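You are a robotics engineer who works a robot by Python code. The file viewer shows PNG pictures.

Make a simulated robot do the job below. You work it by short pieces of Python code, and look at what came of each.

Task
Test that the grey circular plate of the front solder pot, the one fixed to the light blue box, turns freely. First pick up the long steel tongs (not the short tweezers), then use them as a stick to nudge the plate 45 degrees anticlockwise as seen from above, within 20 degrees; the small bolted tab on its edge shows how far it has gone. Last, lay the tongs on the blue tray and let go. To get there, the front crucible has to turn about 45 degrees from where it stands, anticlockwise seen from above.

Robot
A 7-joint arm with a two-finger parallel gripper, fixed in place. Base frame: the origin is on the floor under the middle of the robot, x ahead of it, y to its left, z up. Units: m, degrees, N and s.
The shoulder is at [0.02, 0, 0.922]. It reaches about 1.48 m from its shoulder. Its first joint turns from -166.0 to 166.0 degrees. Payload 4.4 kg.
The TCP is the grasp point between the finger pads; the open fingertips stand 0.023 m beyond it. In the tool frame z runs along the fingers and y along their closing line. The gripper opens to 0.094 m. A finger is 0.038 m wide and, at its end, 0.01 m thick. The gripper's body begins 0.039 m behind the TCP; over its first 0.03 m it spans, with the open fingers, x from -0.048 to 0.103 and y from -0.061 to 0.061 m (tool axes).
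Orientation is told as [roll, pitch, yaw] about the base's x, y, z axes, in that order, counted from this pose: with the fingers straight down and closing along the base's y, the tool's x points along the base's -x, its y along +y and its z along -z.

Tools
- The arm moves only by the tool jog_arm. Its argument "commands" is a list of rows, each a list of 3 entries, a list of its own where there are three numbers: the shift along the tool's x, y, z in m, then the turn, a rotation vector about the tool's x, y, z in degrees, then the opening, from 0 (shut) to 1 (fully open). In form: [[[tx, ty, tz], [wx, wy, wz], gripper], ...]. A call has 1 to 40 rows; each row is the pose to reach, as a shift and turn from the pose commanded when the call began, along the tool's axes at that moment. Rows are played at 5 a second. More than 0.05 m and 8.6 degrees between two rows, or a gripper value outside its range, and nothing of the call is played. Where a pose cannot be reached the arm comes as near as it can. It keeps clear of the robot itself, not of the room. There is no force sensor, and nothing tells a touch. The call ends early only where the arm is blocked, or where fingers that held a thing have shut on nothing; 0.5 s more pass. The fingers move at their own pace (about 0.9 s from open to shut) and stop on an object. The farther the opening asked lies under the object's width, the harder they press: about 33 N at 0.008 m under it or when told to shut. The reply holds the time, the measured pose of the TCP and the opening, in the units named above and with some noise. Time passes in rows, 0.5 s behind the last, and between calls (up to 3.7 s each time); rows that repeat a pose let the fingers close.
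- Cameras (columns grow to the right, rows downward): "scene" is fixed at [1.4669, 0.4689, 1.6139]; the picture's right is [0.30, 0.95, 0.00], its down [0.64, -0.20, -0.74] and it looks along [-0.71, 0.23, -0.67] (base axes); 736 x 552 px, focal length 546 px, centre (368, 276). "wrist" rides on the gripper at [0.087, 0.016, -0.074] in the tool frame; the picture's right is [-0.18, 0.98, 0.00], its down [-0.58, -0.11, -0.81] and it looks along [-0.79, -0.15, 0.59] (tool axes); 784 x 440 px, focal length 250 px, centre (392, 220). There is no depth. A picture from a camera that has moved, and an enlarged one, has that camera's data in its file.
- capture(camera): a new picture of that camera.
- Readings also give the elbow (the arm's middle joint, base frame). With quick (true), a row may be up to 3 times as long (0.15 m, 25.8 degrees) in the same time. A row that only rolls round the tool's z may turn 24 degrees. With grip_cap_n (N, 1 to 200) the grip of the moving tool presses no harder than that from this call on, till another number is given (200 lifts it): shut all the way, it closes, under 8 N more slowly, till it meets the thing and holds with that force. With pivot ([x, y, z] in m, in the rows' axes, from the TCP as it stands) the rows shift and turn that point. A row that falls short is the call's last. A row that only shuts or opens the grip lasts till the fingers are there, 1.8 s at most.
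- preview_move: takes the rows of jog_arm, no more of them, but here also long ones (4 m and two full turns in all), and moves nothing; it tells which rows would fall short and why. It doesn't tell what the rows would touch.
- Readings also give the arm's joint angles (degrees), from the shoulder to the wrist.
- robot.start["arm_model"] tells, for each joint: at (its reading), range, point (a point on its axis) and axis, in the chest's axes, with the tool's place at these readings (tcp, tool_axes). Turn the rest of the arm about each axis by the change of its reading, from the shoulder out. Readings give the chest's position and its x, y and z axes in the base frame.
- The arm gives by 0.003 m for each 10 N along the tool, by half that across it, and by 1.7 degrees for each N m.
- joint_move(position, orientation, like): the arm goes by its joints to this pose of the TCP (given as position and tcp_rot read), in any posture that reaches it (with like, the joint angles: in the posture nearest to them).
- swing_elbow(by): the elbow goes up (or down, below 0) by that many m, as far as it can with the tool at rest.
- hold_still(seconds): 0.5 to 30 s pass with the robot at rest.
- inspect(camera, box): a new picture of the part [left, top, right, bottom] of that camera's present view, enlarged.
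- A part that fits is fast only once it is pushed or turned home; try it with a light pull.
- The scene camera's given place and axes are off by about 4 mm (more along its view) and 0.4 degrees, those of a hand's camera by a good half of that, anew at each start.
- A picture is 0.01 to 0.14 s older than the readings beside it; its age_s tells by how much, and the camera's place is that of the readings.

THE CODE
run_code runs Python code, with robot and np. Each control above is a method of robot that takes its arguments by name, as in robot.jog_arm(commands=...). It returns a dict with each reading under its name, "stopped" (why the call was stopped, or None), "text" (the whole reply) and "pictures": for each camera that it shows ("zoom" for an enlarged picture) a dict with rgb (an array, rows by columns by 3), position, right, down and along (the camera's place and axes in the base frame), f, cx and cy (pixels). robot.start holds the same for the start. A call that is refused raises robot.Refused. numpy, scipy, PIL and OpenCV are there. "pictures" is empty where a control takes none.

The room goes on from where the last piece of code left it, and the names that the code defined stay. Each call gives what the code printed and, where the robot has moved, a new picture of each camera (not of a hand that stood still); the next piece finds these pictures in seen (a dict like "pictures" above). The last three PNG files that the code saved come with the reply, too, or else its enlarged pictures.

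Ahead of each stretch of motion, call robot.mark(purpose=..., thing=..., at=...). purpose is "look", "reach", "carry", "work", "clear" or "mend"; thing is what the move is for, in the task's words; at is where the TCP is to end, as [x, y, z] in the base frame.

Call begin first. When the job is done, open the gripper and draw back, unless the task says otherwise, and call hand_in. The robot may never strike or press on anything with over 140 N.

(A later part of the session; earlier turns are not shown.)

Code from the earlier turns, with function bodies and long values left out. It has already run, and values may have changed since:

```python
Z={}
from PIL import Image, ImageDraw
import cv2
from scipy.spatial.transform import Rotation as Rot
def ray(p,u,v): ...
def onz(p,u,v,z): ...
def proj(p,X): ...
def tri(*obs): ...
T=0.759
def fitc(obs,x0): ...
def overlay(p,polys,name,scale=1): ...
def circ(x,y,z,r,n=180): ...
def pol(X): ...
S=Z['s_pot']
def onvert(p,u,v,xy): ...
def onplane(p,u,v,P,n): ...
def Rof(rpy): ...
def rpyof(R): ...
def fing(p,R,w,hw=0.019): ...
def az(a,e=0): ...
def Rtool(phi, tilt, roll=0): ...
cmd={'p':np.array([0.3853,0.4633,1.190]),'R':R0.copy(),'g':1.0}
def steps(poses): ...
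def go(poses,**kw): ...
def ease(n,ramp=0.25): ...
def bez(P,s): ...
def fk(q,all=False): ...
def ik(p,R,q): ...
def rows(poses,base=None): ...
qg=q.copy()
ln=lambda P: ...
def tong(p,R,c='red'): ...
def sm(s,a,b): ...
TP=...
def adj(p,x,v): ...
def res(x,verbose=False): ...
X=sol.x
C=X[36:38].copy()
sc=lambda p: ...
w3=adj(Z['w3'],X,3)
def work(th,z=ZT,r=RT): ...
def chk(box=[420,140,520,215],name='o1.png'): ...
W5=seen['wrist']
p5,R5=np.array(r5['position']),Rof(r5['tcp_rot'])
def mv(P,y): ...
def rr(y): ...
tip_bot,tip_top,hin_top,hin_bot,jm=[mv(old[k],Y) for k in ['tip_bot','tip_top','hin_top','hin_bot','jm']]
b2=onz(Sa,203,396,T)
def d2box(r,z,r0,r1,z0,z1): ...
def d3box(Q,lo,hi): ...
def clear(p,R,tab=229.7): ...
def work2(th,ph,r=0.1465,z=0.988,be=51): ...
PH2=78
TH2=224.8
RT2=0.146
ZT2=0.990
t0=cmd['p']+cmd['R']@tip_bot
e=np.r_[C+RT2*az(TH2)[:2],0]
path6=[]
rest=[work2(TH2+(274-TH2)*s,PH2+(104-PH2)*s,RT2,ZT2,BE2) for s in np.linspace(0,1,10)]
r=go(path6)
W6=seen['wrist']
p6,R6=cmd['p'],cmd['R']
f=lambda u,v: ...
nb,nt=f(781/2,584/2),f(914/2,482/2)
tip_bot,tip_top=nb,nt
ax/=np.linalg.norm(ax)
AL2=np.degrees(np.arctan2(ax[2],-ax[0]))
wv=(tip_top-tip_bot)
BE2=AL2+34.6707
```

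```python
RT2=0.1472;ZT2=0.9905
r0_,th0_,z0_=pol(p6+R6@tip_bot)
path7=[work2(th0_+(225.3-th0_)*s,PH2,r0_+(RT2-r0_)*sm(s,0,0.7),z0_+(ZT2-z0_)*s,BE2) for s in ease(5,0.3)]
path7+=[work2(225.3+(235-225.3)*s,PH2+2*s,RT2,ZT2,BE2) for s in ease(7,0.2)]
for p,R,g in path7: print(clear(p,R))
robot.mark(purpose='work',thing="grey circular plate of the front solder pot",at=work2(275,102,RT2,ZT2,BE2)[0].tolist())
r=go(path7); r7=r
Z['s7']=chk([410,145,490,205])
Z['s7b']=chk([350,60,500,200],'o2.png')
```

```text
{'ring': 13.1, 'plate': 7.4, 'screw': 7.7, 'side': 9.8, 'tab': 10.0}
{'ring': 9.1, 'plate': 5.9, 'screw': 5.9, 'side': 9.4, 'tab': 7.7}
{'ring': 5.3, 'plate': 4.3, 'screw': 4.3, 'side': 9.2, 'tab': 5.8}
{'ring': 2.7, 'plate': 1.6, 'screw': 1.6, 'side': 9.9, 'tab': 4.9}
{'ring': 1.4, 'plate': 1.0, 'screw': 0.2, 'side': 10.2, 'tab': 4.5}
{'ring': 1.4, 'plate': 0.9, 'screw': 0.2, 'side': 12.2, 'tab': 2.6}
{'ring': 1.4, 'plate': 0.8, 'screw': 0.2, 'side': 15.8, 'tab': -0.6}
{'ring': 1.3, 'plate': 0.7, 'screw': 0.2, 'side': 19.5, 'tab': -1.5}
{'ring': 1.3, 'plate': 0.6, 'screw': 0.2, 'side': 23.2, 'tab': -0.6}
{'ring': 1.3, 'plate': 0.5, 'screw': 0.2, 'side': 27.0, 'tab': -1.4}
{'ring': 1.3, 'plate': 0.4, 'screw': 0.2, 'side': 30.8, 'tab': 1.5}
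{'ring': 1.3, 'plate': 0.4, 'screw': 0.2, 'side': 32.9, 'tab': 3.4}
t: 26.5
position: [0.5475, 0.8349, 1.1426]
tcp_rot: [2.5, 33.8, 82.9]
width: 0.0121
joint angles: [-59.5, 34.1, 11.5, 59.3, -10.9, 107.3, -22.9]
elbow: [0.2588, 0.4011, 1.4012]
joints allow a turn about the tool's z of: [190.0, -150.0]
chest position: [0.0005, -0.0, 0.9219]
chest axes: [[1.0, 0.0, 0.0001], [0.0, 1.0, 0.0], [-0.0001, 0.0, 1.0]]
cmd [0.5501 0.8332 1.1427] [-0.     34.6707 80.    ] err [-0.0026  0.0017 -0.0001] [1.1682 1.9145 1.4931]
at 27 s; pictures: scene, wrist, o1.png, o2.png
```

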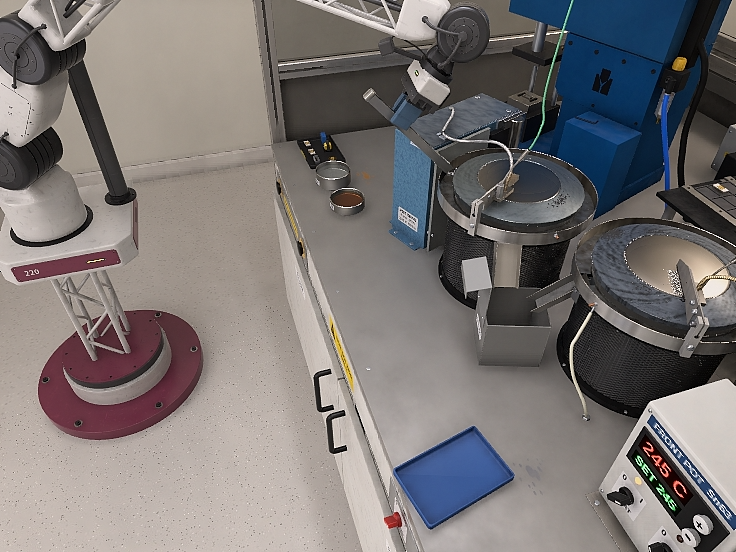

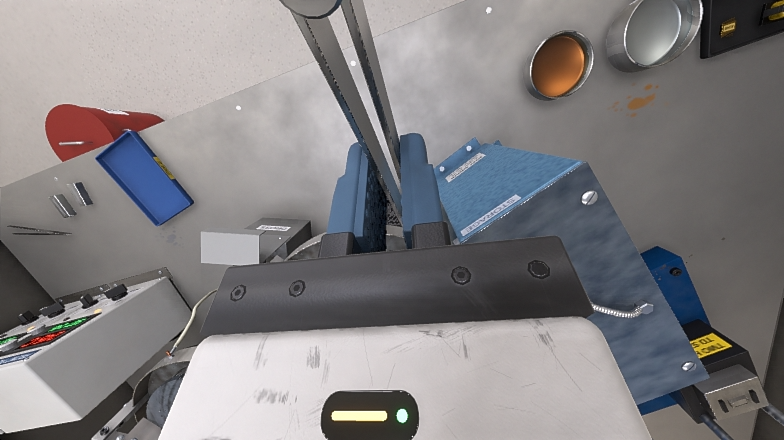

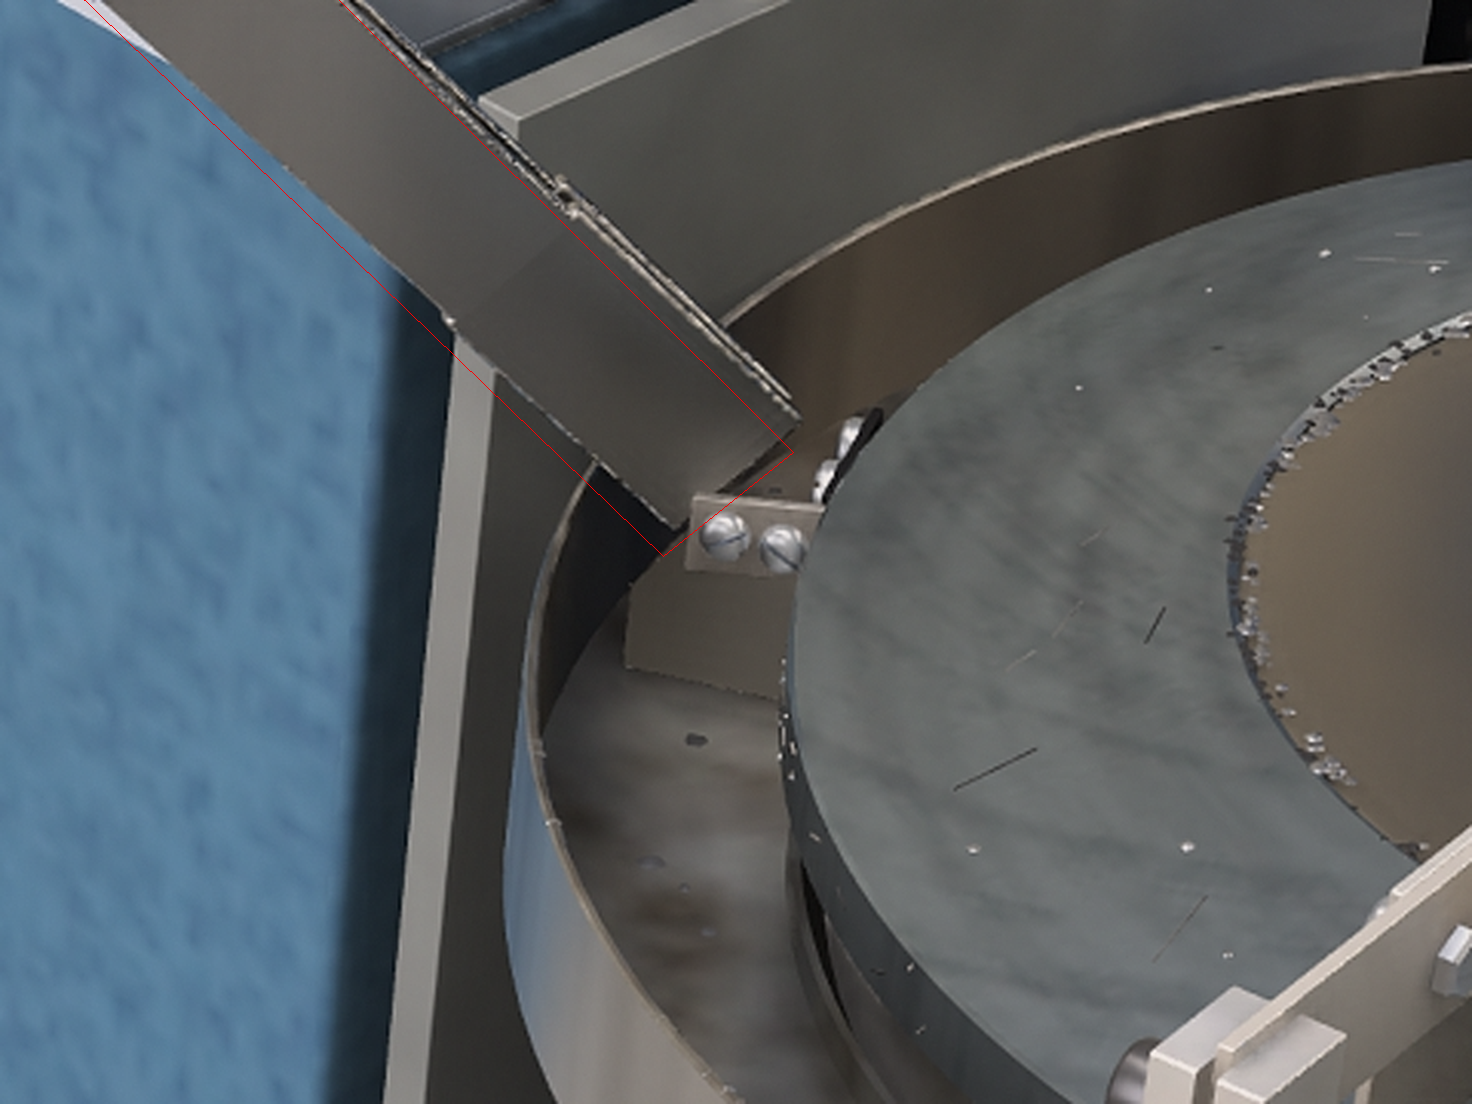

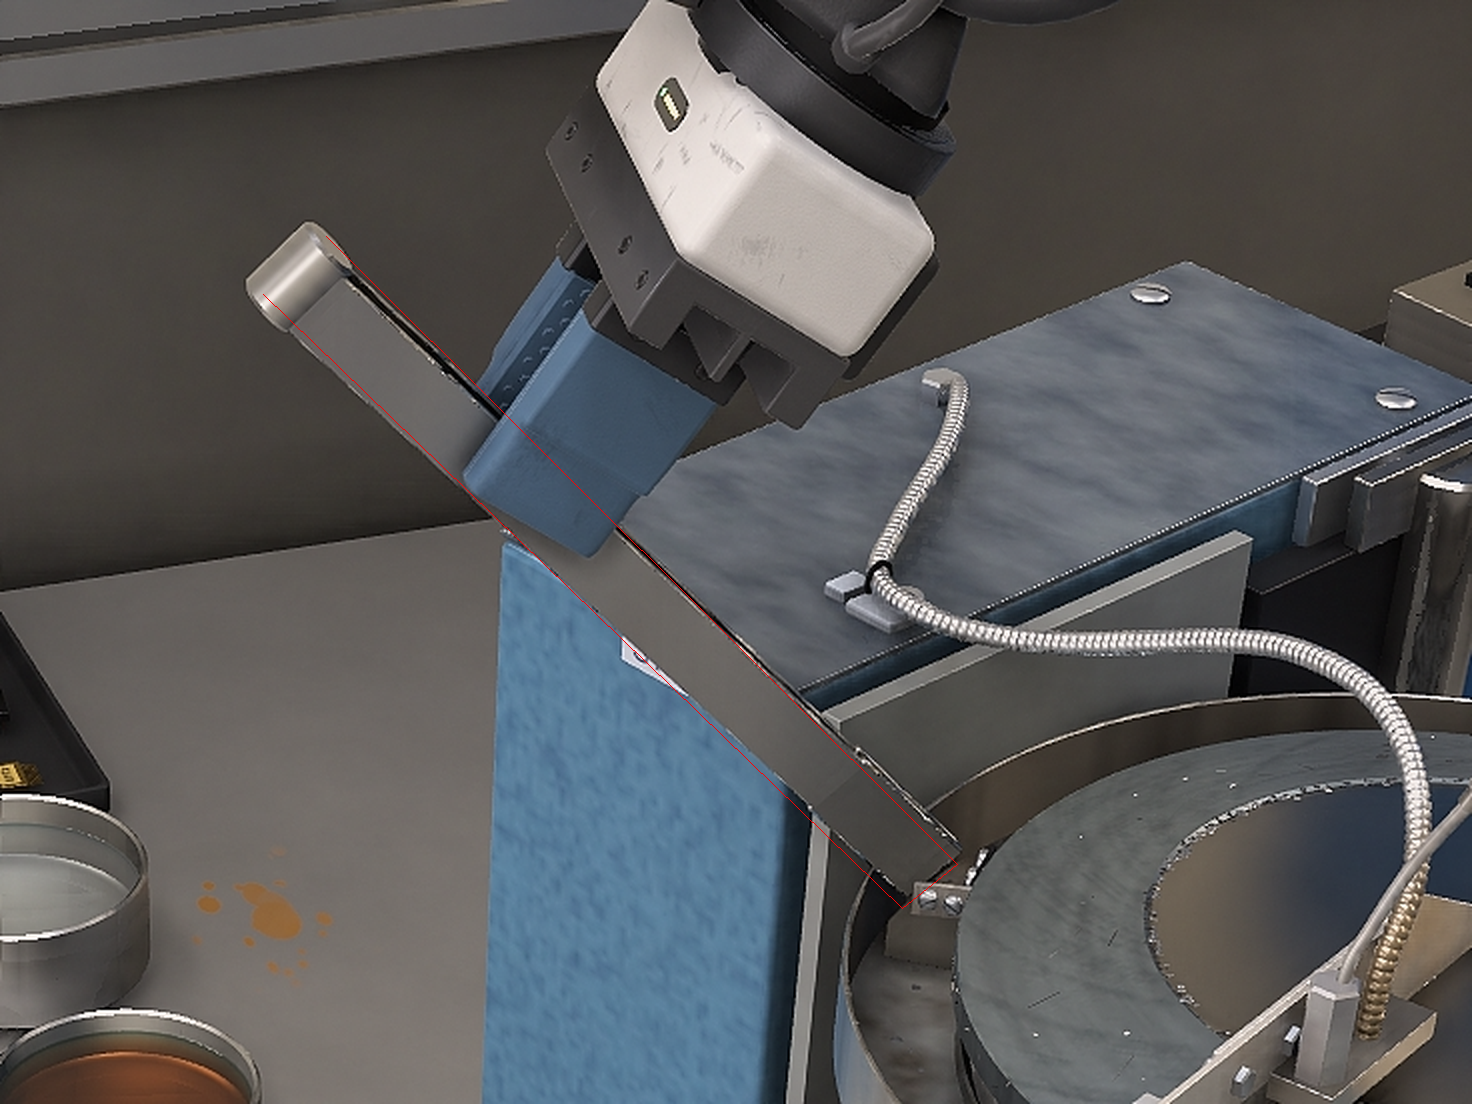

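```python
W7=seen['wrist']
p7,R7=np.array(r7['position']),Rof(r7['tcp_rot'])
print('rigid tip',pol(p7+R7@tip_bot),pol(p7+R7@tip_top),clear(p7,R7))
print('defl in tool',Rot.from_matrix(cmd['R'].T@R7).as_rotvec(degrees=True),cmd['R'].T@(p7-cmd['p']))
def cone(r_): return 1.0038+(0.1315-r_)*(0.0126/0.048)
def unwrap(p,th0,th1,dth=0.05,r0=0.09,r1=0.129):
    th,r_=np.meshgrid(np.radians(np.arange(th0,th1,dth)),np.arange(r0,r1,0.0002))
    P=np.stack([C[0]+r_*np.cos(th),C[1]+r_*np.sin(th),cone(r_)],-1); uv=proj(sc(p),P).astype(np.float32)-0.5
    return cv2.remap(p['rgb'],uv[...,0],uv[...,1],cv2.INTER_CUBIC)
def hp(a): g=a.astype(np.float32).mean(2); return cv2.GaussianBlur(g,(0,0),2)-cv2.GaussianBlur(g,(0,0),12)
ref=hp(unwrap(Z['s3'],185,265))
for k in ['s_tab','a','s4','s5','s6','s7']:
    b=hp(unwrap(Z[k],182,268)); m=cv2.matchTemplate(b,ref,cv2.TM_CCOEFF_NORMED)[0]; i=m.argmax(); di=(m[i-1]-m[i+1])/(2*(m[i-1]-2*m[i]+m[i+1])); print(k,round((i+di)*0.05-3,3),m.max())
a=np.hstack([W6['rgb'][0:260,260:460],W7['rgb'][0:260,260:460]])
Image.fromarray(a).resize((1600,1040),Image.LANCZOS).save('o1.png')
zz=robot.inspect(camera='wrist',box=[360,205,430,255])['pictures']['zoom'];Image.fromarray(np.clip((zz['rgb']/255)**0.6*280,0,255).astype(np.uint8)).save('o2.png');Z['w7']=zz
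zz=robot.inspect(camera='scene',box=[434,157,466,185])['pictures']['zoom'];Image.fromarray(np.clip((zz['rgb']/255)**0.6*300,0,255).astype(np.uint8)).save('o3.png');Z['s7c']=zz
```

```text
rigid tip (0.1493, 230.6, 0.9919) (0.1372, 227.8, 1.0046) {'ring': 0.8, 'plate': 2.9, 'screw': 2.5, 'side': 23.2, 'tab': -0.2}
defl in tool [-0.8681 -0.818  -2.4159] [-0.0011  0.0029 -0.0006]
s_tab -0.006 0.59873253
a -0.008 0.90460694
s4 -0.02 0.8665553
s5 -0.007 0.8844998
s6 0.012 0.6417632
s7 0.149 0.6161387
at 27 s; pictures: o1.png, o2.png, o3.png
```

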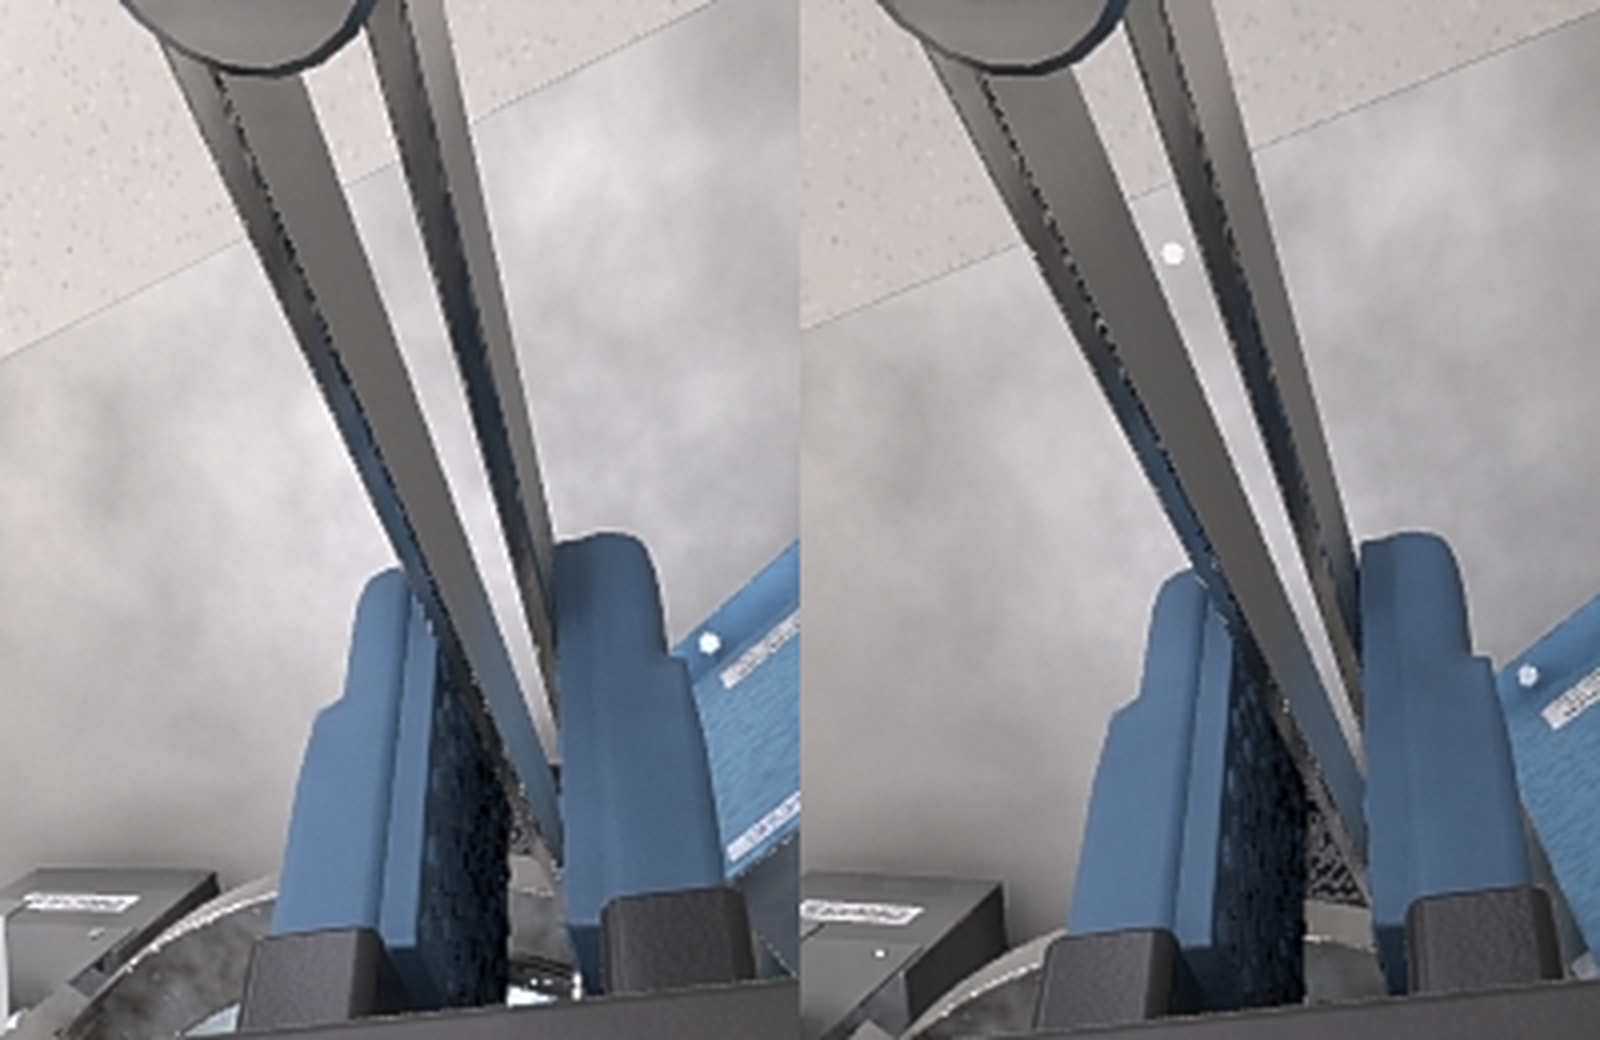

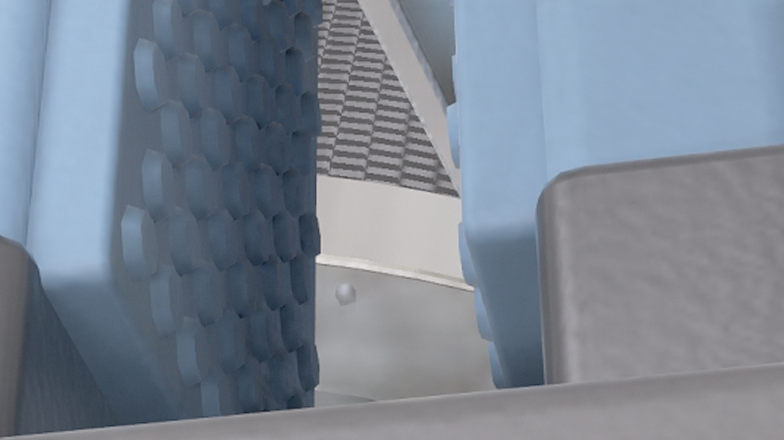

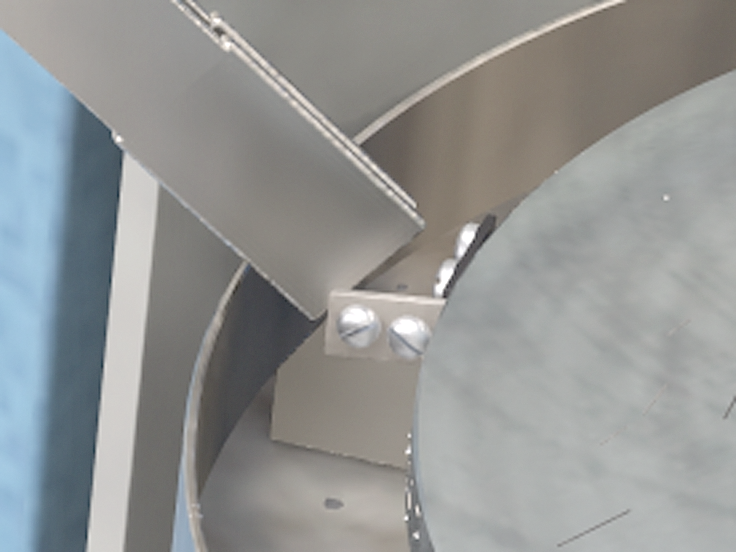

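```python
def oncone(p,u,v):
    z=1.008
    for i in range(20):
        P=onz(p,u,v,z); z=0.5*z+0.5*cone(np.hypot(*(P[:2]-C)))
    return P
specks=[oncone(sc(Z['s6']),u/2,v/2) for u,v in [(973,1031),(1187,1029),(1080,571),(1210,473),(1327,437)]]
def speck(p,P,w=7):
    p=sc(p);u,v=proj(p,P);u=int(u);v=int(v);g=p['rgb'].astype(float).mean(2)[v-w:v+w+1,u-w:u+w+1]
    if g.shape!=(2*w+1,2*w+1): return np.nan
    g=g-np.median(g);g=np.maximum(g-0.3*g.max(),0);yy,xx=np.mgrid[-w:w+1,-w:w+1]
    Q=onz(p,u+0.5+(g*xx).sum()/g.sum(),v+0.5+(g*yy).sum()/g.sum(),P[2])
    return np.degrees(np.arctan2(Q[1]-C[1],Q[0]-C[0]))%360
for k in ['s_tab','a','s3','s4','s5','s6','s7']: print(k,np.array([speck(Z[k],P) for P in specks]).round(2))
r=robot.hold_still(seconds=1.5);print(r['text'])
Z['s8']=robot.inspect(camera='scene',box=[410,145,490,205])['pictures']['zoom']
print(np.array([speck(Z['s8'],P) for P in specks]).round(2))
```

```text
s_tab [266.3  273.09 217.33 202.28 194.15]
a [266.32 273.13 217.27 202.44 194.19]
s3 [266.32 273.18 217.22 202.21 194.21]
s4 [266.27 273.1  217.27 202.34 194.17]
s5 [266.28 273.16 217.34 202.34 194.17]
s6 [266.36 273.15 217.37 202.4  194.22]
s7 [266.5  273.3  217.44 202.45 194.31]
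t: 28.0
position: [0.5476, 0.8348, 1.1426]
tcp_rot: [2.5, 33.9, 82.8]
width: 0.0121
joint angles: [-59.5, 34.1, 11.5, 59.3, -10.9, 107.3, -22.8]
elbow: [0.2588, 0.4011, 1.4012]
chest position: [0.0006, -0.0, 0.9219]
chest axes: [[1.0, 0.0, 0.0001], [0.0, 1.0, 0.0], [-0.0001, 0.0, 1.0]]
[266.57 273.38 217.47 202.47 194.39]
at 28 s; pictures: scene, wrist, 066_zoom.png
```

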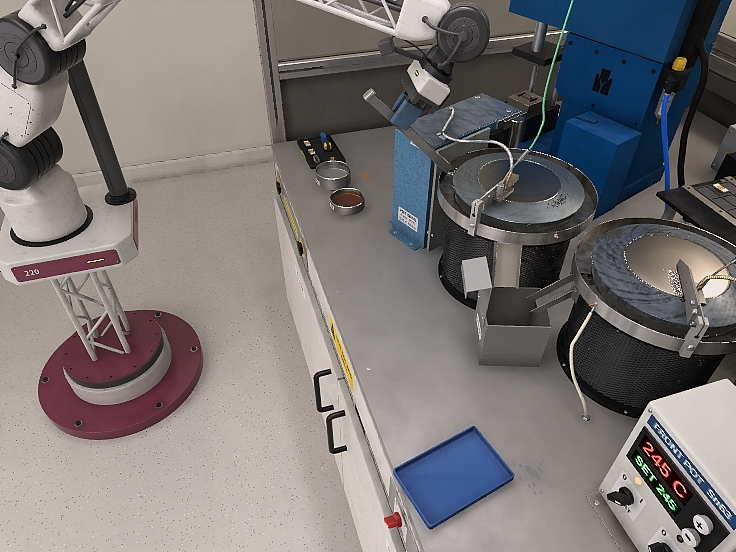

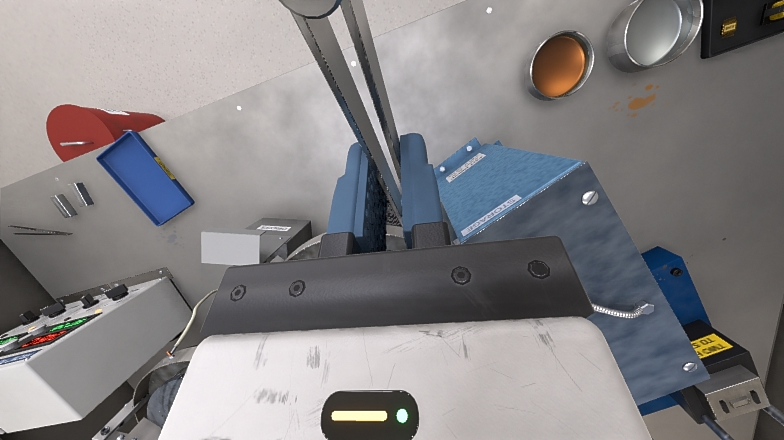

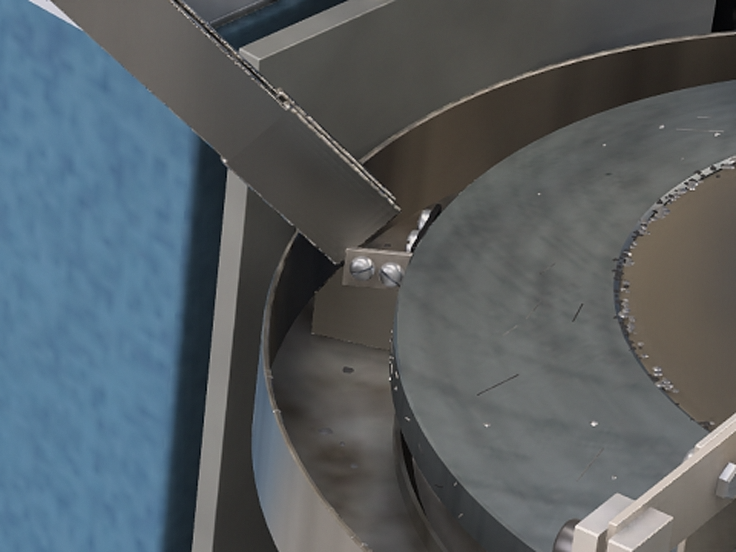

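```python
# braided lead in 3D from scene + wrist
sa=sc(S); crv=np.array([(237,125),(250,135),(270,140),(290,141),(310,141),(330,140),(350,141),(365,146),(378,155),(388,168),(394,185),(395,200),(390,220),(384,245)],float)
crv=np.vstack([np.linspace(a,b,20) for a,b in zip(crv,crv[1:])])
for uv in [(130,436),(100,405),(75,360),(65,310),(72,265)]:
    o=[tri((sa,*c),(w3,*uv)) for c in crv]; i=np.argmin([e[1][0] for e in o]); print('lead',o[i][0],crv[i],round(o[i][1][0],4))
print('bench edge',onz(adj(Z['w3c'],X,3),300,123,T),onz(adj(Z['w3c'],X,3),200,34,T))
def boxpts(lo,hi,d=0.003):
    g=np.stack(np.meshgrid(*[np.linspace(a,b,max(2,int((b-a)/d)+1)) for a,b in zip(lo,hi)]),-1).reshape(-1,3)
    return g[((g==lo)|(g==hi)).any(1)]
HP=np.vstack([boxpts([-.019,-.016,.005],[.019,.016,.023]),boxpts([-.02,-.021,-.03],[.02,.021,.005]),boxpts([-.021,-.024,-.04],[.021,.024,-.025]),boxpts([-.028,-.055,-.1],[.028,.055,-.039]),boxpts([-.048,-.022,-.09],[-.028,.022,-.039])])
LEAD=np.vstack([np.linspace(a,b,15) for a,b in [([0.464,0.964,1.042],[0.51,0.975,1.045]),([0.51,0.975,1.045],[0.60,1.01,1.07]),([0.60,1.01,1.07],[0.66,1.015,1.09])]])
def hclear(p,R):
    P=p+HP@R.T; rr_=np.hypot(*(P[:,:2]-C).T); z=P[:,2]
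    Q=np.stack([(P-b2)@az(20),(P-b2)@az(110),z],1)
    return {k:round(1000*float(v.min()),1) for k,v in dict(ring=d2box(rr_,z,0.1577,0.1595,0.9,0.9993),plate=d2box(rr_,z,0,0.1325,0.9,1.01),side=d3box(Q,[-0.15,0,0],[0,0.3,1.037]),lead=np.linalg.norm(P[:,None]-LEAD[None],axis=2)).items()}
for al in (10,13):
  for Lv in (0.07,0.078,0.085):
    R=Rtool(0,al); low=(R@np.array([0.019,0,0.023]))[2]; pc=R@np.array([0,0,0.018])
    tb=R.T@np.array([pc[0]+Lv,0,low-0.0025])
    for ph in (78,85):
        Rw_=Rtool(ph,al-47); p=np.r_[C+0.146*az(225.3)[:2],0.99]-Rw_@tb
        print(al,Lv,ph,hclear(p,Rw_),ik(p,Rw_,r7['joint angles']).round(0))
print('pad corner above tongs bottom',np.cross(ax,np.array([0.019,0,0.023])-hin_bot)[1])
```

```text
lead [0.6431 1.0247 1.0687] [390.5263 175.1579] 0.0
lead [0.6547 1.0135 1.0841] [388. 168.] 0.0006
lead [0.6705 1.0071 1.085 ] [391.1579 176.9474] 0.0
lead [0.6729 0.9798 1.1165] [369.1053 148.8421] 0.0
lead [0.6755 0.9632 1.1264] [353.9474 142.3158] 0.0
bench edge [0.6372 0.6524 0.759 ] [0.7971 0.6508 0.759 ]
10 0.07 78 {'ring': 34.0, 'plate': 38.4, 'side': -0.5, 'lead': 12.9} [-62.  45.  10.  50. -10. 111. -17.]
10 0.07 85 {'ring': 33.8, 'plate': 35.9, 'side': 3.0, 'lead': 13.9} [-62.  44.  10.  51. -14. 109. -23.]
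10 0.078 78 {'ring': 40.6, 'plate': 46.0, 'side': 6.3, 'lead': 20.5} [-62.  44.  10.  51. -10. 111. -17.]
10 0.078 85 {'ring': 40.0, 'plate': 43.3, 'side': 9.1, 'lead': 21.6} [-62.  44.  10.  51. -14. 109. -23.]
10 0.085 78 {'ring': 46.7, 'plate': 52.7, 'side': 12.3, 'lead': 27.2} [-62.  43.  10.  51. -10. 111. -17.]
10 0.085 85 {'ring': 45.7, 'plate': 49.9, 'side': 15.6, 'lead': 28.4} [-62.  43.  10.  52. -14. 109. -23.]
13 0.07 78 {'ring': 35.1, 'plate': 38.1, 'side': 0.1, 'lead': 17.0} [-62.  44.  10.  51.  -9. 108. -16.]
13 0.07 85 {'ring': 35.1, 'plate': 35.8, 'side': 2.4, 'lead': 17.8} [-62.  43.  10.  52. -13. 106. -23.]
13 0.078 78 {'ring': 41.6, 'plate': 45.8, 'side': 5.7, 'lead': 24.7} [-62.  43.  10.  52.  -9. 108. -17.]
13 0.078 85 {'ring': 41.1, 'plate': 43.3, 'side': 8.9, 'lead': 25.6} [-62.  43.  11.  52. -13. 106. -23.]
13 0.085 78 {'ring': 47.5, 'plate': 52.5, 'side': 12.1, 'lead': 31.3} [-62.  42.  11.  52. -10. 108. -17.]
13 0.085 85 {'ring': 46.8, 'plate': 49.9, 'side': 15.2, 'lead': 32.4} [-62.  42.  11.  53. -13. 106. -23.]
pad corner above tongs bottom -0.00336228837599932
at 28 s; pictures: none, as the robot has not moved
```

```python
TP[5]=(p5,R5)
w5=adj(W5,X,5)
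wl=np.array([(108,240),(88,250),(72,275),(65,310),(72,350),(85,380),(100,405),(130,436)],float)
cand=[]
for uv in wl:
    o=[tri((sa,*c),(w3,*uv)) for c in crv]; e=np.array([a[1][0] for a in o])
    idx=[i for i in range(len(e)) if e[i]<0.002 and e[i]<=e[max(i-1,0)] and e[i]<=e[min(i+1,len(e)-1)] and e[i]<=e[max(i-3,0)] and e[i]<=e[min(i+3,len(e)-1)]]
    for i in idx: print(uv,o[i][0],crv[i].round(0),round(e[i],4),proj(w5,o[i][0]).round(1)); cand.append(o[i][0])
im=dict(w5);im['rgb']=np.ascontiguousarray(w5['rgb'][130:290,200:360]);im['cx']-=200;im['cy']-=130
overlay(im,[(c,'red') for c in cand]+[(LEAD,'lime')],'o1.png',6)
overlay(sa,[(LEAD,'lime')],'o2.png')
```

```text
[108. 240.] [0.6712 0.9504 1.1279] [337. 140.] 0.0001 [268.6 171.7]
[ 88. 250.] [0.674  0.9563 1.1279] [346. 141.] 0.0002 [259.2 175. ]
[ 88. 250.] [0.7026 0.9917 1.0455] [385. 241.] 0.0 [270.9 178. ]
[ 72. 275.] [0.6744 0.9662 1.1246] [356. 143.] 0.0 [252.1 185.3]
[ 72. 275.] [0.6965 0.9964 1.0611] [390. 220.] 0.0003 [261.8 186.9]
[ 72. 275.] [0.6967 0.9965 1.0601] [390. 221.] 0.0001 [262.2 186.7]
[ 65. 310.] [0.6729 0.9798 1.1165] [369. 149.] 0.0 [249.2 200.4]
[ 65. 310.] [0.6878 1.0032 1.0708] [394. 203.] 0.0001 [256.6 200.4]
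[ 72. 350.] [0.6681 0.9953 1.1028] [381. 158.] 0.0 [253.3 217.5]
[ 72. 350.] [0.6752 1.0087 1.0784] [394. 187.] 0.0001 [257.  216.8]
[ 85. 380.] [0.6627 1.0078 1.0891] [388. 168.] 0.0002 [259.7 230. ]
[ 85. 380.] [0.6627 1.0078 1.0891] [388. 168.] 0.0002 [259.7 230. ]
[100. 405.] [0.6547 1.0135 1.0841] [388. 168.] 0.0006 [265.9 240.3]
[100. 405.] [0.6547 1.0135 1.0841] [388. 168.] 0.0006 [265.9 240.3]
[130. 436.] [0.6414 1.0187 1.0789] [385. 165.] 0.0 [276.6 254.3]
[130. 436.] [0.6431 1.0247 1.0687] [391. 175.] 0.0 [277.6 253.6]
at 28 s; pictures: o1.png, o2.png
```

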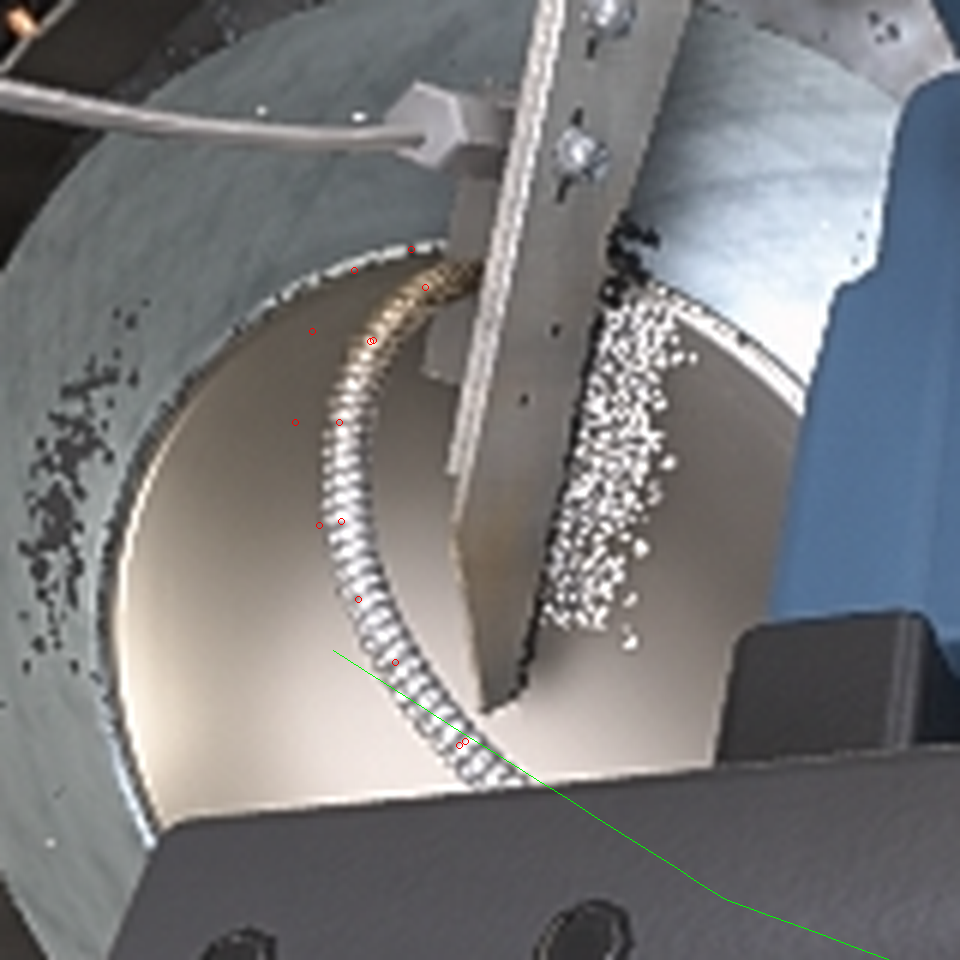

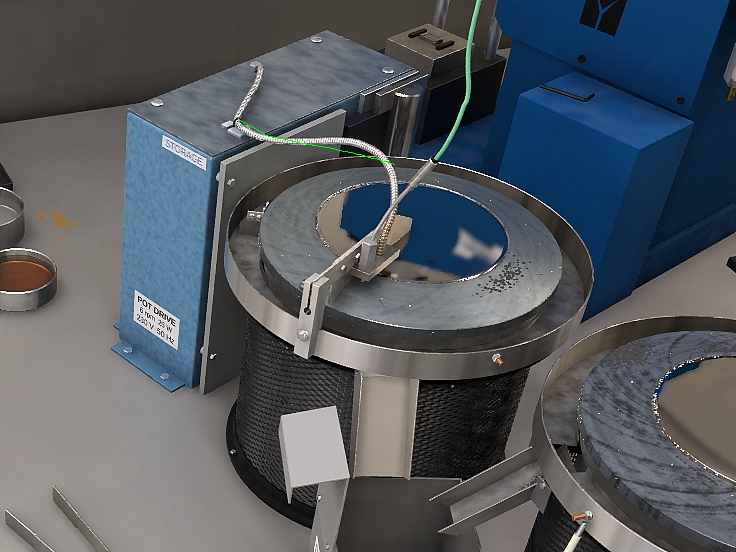

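```python
PHS=141
Rs=Rtool(PHS,AL2); ts=np.array([0.565,0.838,0.7593]); ps=ts-Rs@tip_bot
print(ps,'hinge',ps+Rs@hin_bot,'pad corner',ps+Rs@np.array([0.019,0,0.023]))
path8=[work2(232.5,80,RT2,ZT2,BE2),work2(229,80,RT2,ZT2+0.001,BE2),work2(227.5,80.5,RT2+0.002,ZT2+0.006,BE2)]
t0=path8[-1][0]+path8[-1][1]@tip_bot
n=21
for s in ease(n,0.2):
    t=bez([t0,[0.553,0.925,1.07],[0.56,0.83,1.06],ts+[0,0,0.14],ts+[0,0,0.03],ts],s)
    R=Rtool(80.5+(PHS-80.5)*sm(s,0,0.95),AL2-BE2*(1-sm(s,0.12,0.93)))
    path8.append((t-R@tip_bot,R,0.0))
for p,R,g in path8: c=clear(p,R);h=hclear(p,R);print(p,pol(p+R@tip_bot),c['ring'],c['side'],c['tab'],h['ring'],h['side'])
print(steps(path8));print(robot.preview_move(commands=rows(path8))['text'])
q=ik(ps,Rs,qg);print(q,fk(q,True)[2][3:])
```

```text
[0.7029 0.725  0.7894] hinge [0.7642 0.6756 0.7593] pad corner [0.7133 0.7167 0.7627]
[0.5449 0.837  1.1427] (0.1472, 232.5, 0.9905) 1.3 27.0 -1.4 134.7 108.1
[0.538  0.8427 1.1437] (0.1472, 229.0, 0.9915) 2.0 19.1 -1.5 134.3 103.5
[0.5346 0.8436 1.1487] (0.1492, 227.5, 0.9965) 3.5 15.0 0.8 138.9 106.0
[0.5347 0.8428 1.1525] (0.1498, 227.7, 1.0002) 5.3 15.3 0.7 142.4 109.4
[0.5355 0.8394 1.1621] (0.152, 228.6, 1.0098) 11.2 16.4 9.8 152.1 119.1
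[0.5378 0.8323 1.1735] (0.1568, 230.4, 1.0213) 22.0 18.4 22.6 164.7 133.0
[0.5422 0.8214 1.1822] (0.1644, 233.0, 1.0301) 30.9 20.9 35.1 175.9 147.3
[0.5484 0.8063 1.1835] (0.1734, 235.6, 1.0332) 36.0 23.9 44.7 182.6 159.1
[0.5563 0.7884 1.177 ] (0.1828, 238.1, 1.0305) 37.9 28.6 51.2 184.2 164.6
[0.5664 0.7695 1.1628] (0.1922, 240.2, 1.0222) 38.3 36.8 54.5 181.7 166.1
[0.5788 0.7511 1.1415] (0.2008, 242.0, 1.0089) 38.3 46.9 57.4 176.0 167.3
[0.5933 0.7349 1.114 ] (0.2085, 243.5, 0.991) 39.5 56.8 63.0 167.0 169.8
[0.6095 0.7219 1.0811] (0.2148, 244.7, 0.9695) 46.4 65.8 71.6 153.8 174.9
[0.6265 0.7128 1.0443] (0.2199, 245.6, 0.9452) 52.7 73.3 80.0 141.7 181.8
[0.6435 0.7079 1.0048] (0.2236, 246.3, 0.919) 57.6 79.0 93.0 133.2 191.6
[0.6594 0.7069 0.9645] (0.2262, 246.8, 0.892) 61.2 83.4 110.3 130.0 202.8
[0.6734 0.7089 0.9249] (0.2278, 247.1, 0.865) 65.7 86.6 130.0 129.9 211.6
[0.6849 0.7129 0.8877] (0.2287, 247.3, 0.8391) 77.5 88.9 150.4 128.0 217.3
[0.6936 0.7176 0.8547] (0.229, 247.5, 0.8153) 93.1 90.2 170.2 125.2 220.9
[0.6995 0.7218 0.8274] (0.2291, 247.5, 0.7943) 109.1 91.0 188.2 125.5 222.8
[0.7024 0.7244 0.8077] (0.2291, 247.5, 0.7775) 122.9 91.2 202.9 127.2 223.4
[0.7029 0.725  0.7966] (0.229, 247.5, 0.7665) 132.2 91.2 212.6 128.8 223.3
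[0.7029 0.725  0.791 ] (0.229, 247.5, 0.7609) 137.1 91.2 217.7 129.8 223.3
[0.7029 0.725  0.7894] (0.229, 247.5, 0.7593) 138.5 91.2 219.1 130.2 223.3
(24, np.float64(0.04339639190014358), np.float64(7.2086508593064345))
every row is in reach
[ -44.4162   36.8654   17.8398   77.8381   17.0414   50.2456 -107.8479] [[0.3821 0.3548 1.3477]
 [0.5108 0.4809 1.2487]
 [0.734  0.6998 0.9618]
 [0.7218 0.7097 0.8936]]
at 28 s; pictures: scene, wrist
```

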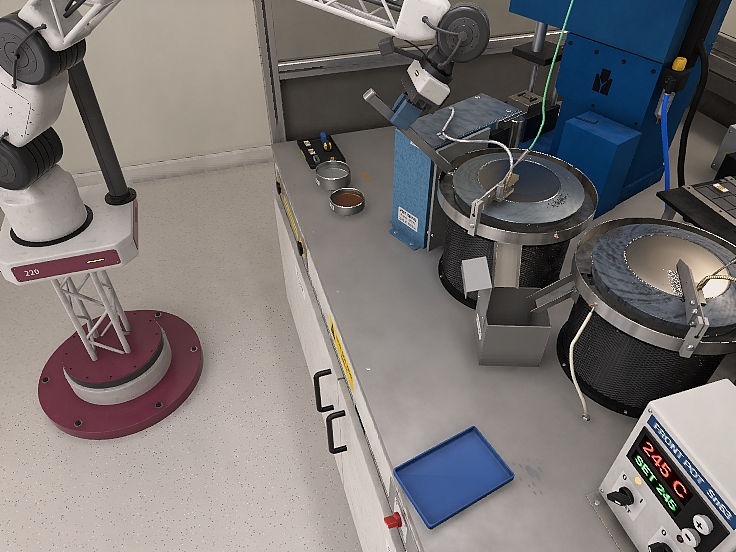

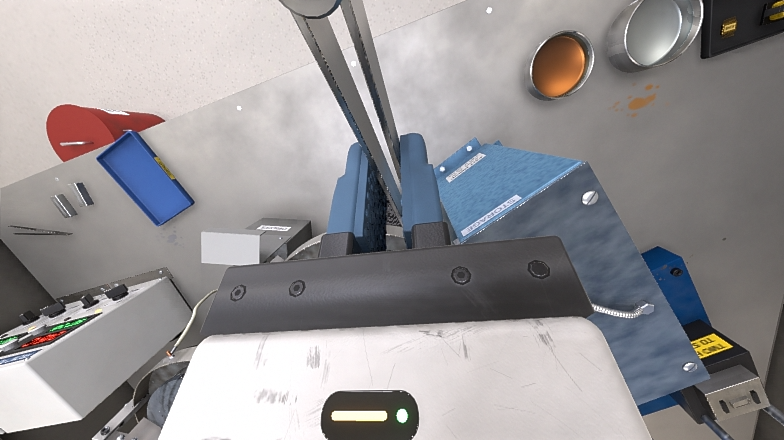

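```python
robot.mark(purpose='mend',thing="long steel tongs",at=ps.tolist())
r=go(path8)
Z['s9']=chk([320,220,470,360])
```

```text
t: 33.2
position: [0.7025, 0.7253, 0.7899]
tcp_rot: [-0.2, -12.9, 140.8]
width: 0.0113
joint angles: [-44.5, 34.5, 22.8, 74.6, 16.7, 50.6, -107.2]
elbow: [0.3771, 0.3505, 1.3435]
joints allow a turn about the tool's z of: [280.0, -60.0]
chest position: [0.0006, -0.0, 0.9219]
chest axes: [[1.0, 0.0, 0.0], [0.0, 1.0, 0.0], [0.0, 0.0, 1.0]]
cmd [0.7029 0.725  0.7894] [  0.     -13.1093 141.    ] err [-0.0004  0.0003  0.0005] [ 0.0192 -0.2854 -0.245 ]
at 33 s; pictures: scene, wrist, o1.png
```

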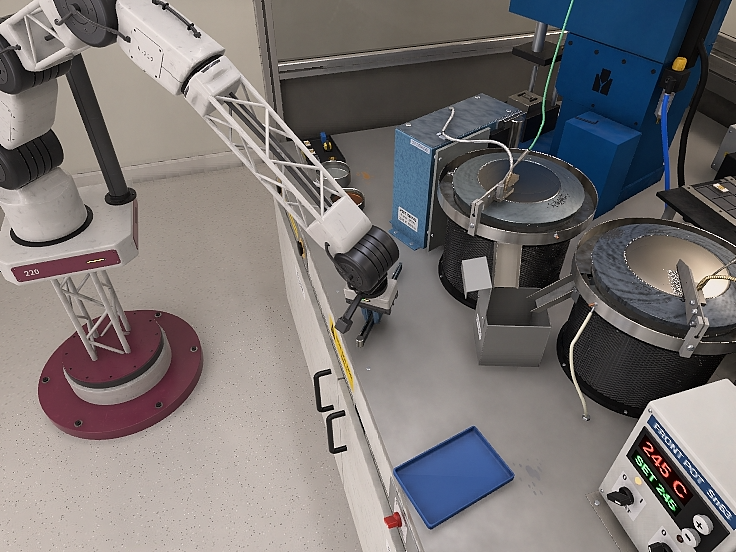

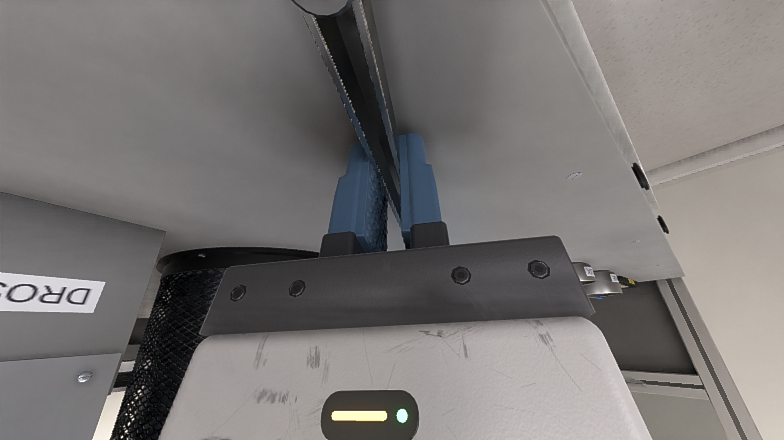

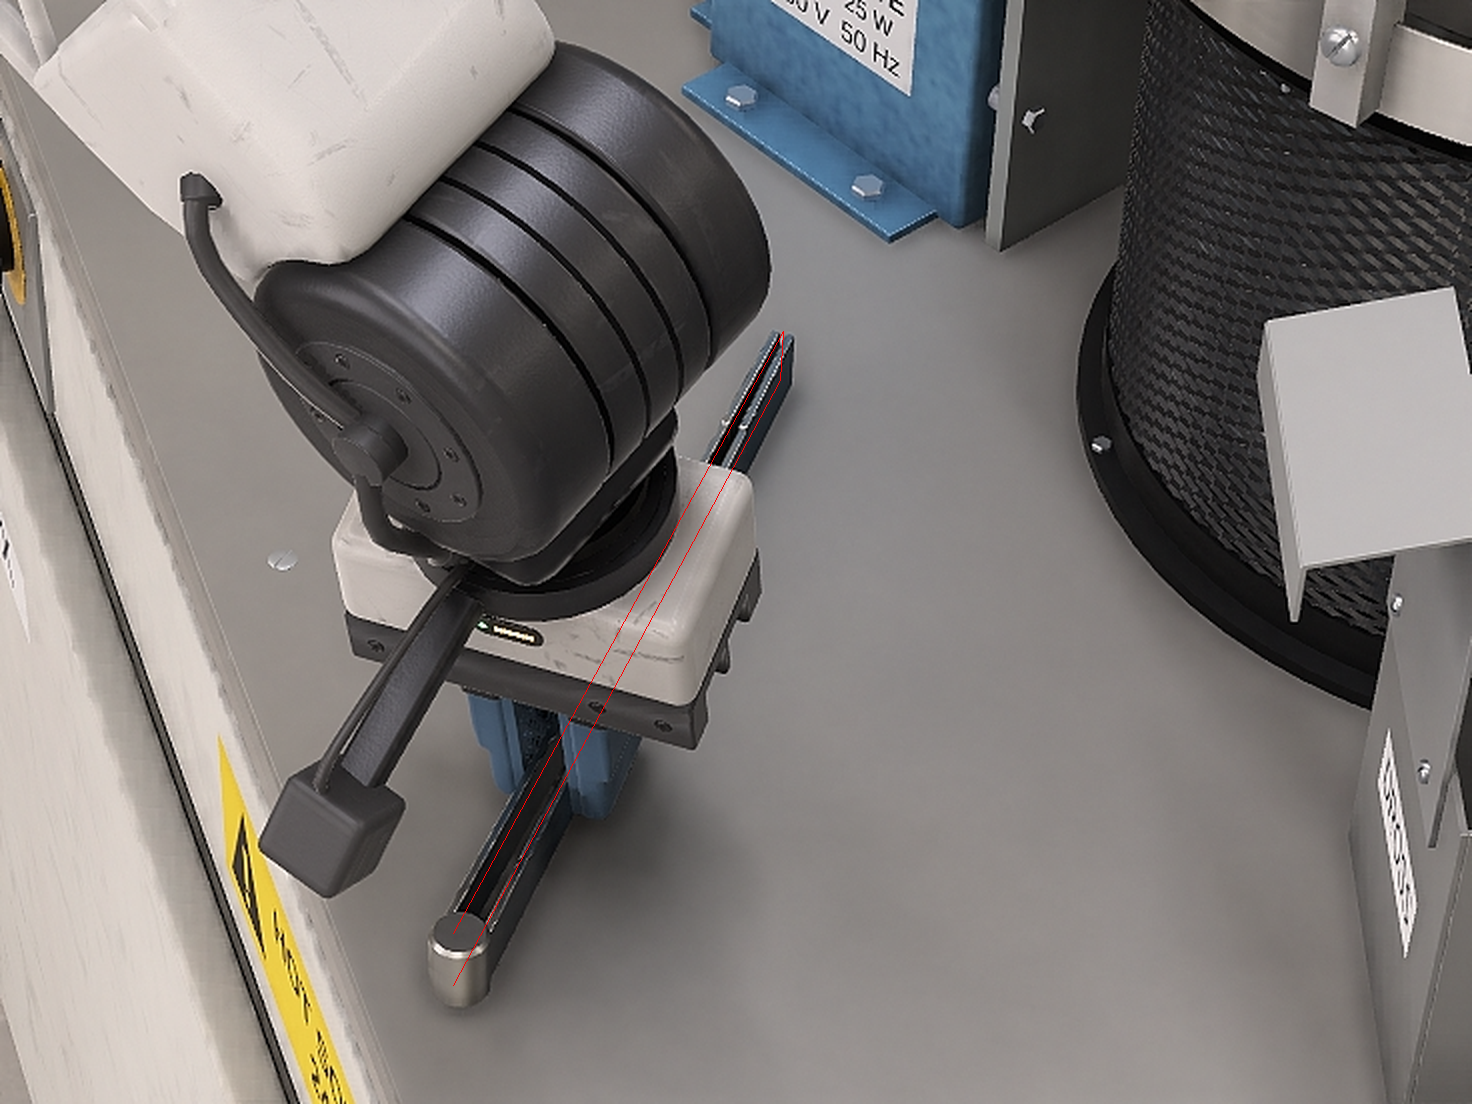

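```python
AL3=11;LV=0.08
Rg2=Rtool(PHS,AL3); low=(Rg2@np.array([0.019,0,0.023]))[2]; pc=Rg2@np.array([0,0,0.018])
tipw=ps+Rs@np.array([tip_bot[0],0,tip_bot[2]])
pg2=tipw-az(PHS)*LV-pc; pg2[2]=0.7622-low
print(pg2)
path9=[(ps,Rs,0.45)]+[(ps+(pg2-ps)*s+np.array([0,0,0.002*np.sin(np.pi*s)]),Rtool(PHS,AL2+(AL3-AL2)*s),0.74) for s in ease(7,0.4)]
robot.mark(purpose='mend',thing="long steel tongs",at=pg2.tolist())
r=go(path9)
Z['s10']=robot.inspect(camera='scene',box=[320,220,470,360])['pictures']['zoom']
```

```text
[0.6292 0.7847 0.7884]
t: 35.8
position: [0.6292, 0.7845, 0.7884]
tcp_rot: [0.2, -10.9, 140.7]
width: 0.0692
joint angles: [-50.3, 34.0, 23.0, 75.2, 14.5, 48.9, -100.1]
elbow: [0.3399, 0.3841, 1.3454]
joints allow a turn about the tool's z of: [270.0, -70.0]
chest position: [0.0006, -0.0, 0.9219]
chest axes: [[1.0, 0.0, 0.0], [0.0, 1.0, 0.0], [0.0, 0.0, 1.0]]
cmd [0.6292 0.7847 0.7884] [  0. -11. 141.] err [-0.     -0.0002 -0.    ] [-0.2154  0.0464 -0.262 ]
at 36 s; pictures: scene, wrist, 074_zoom.png
```

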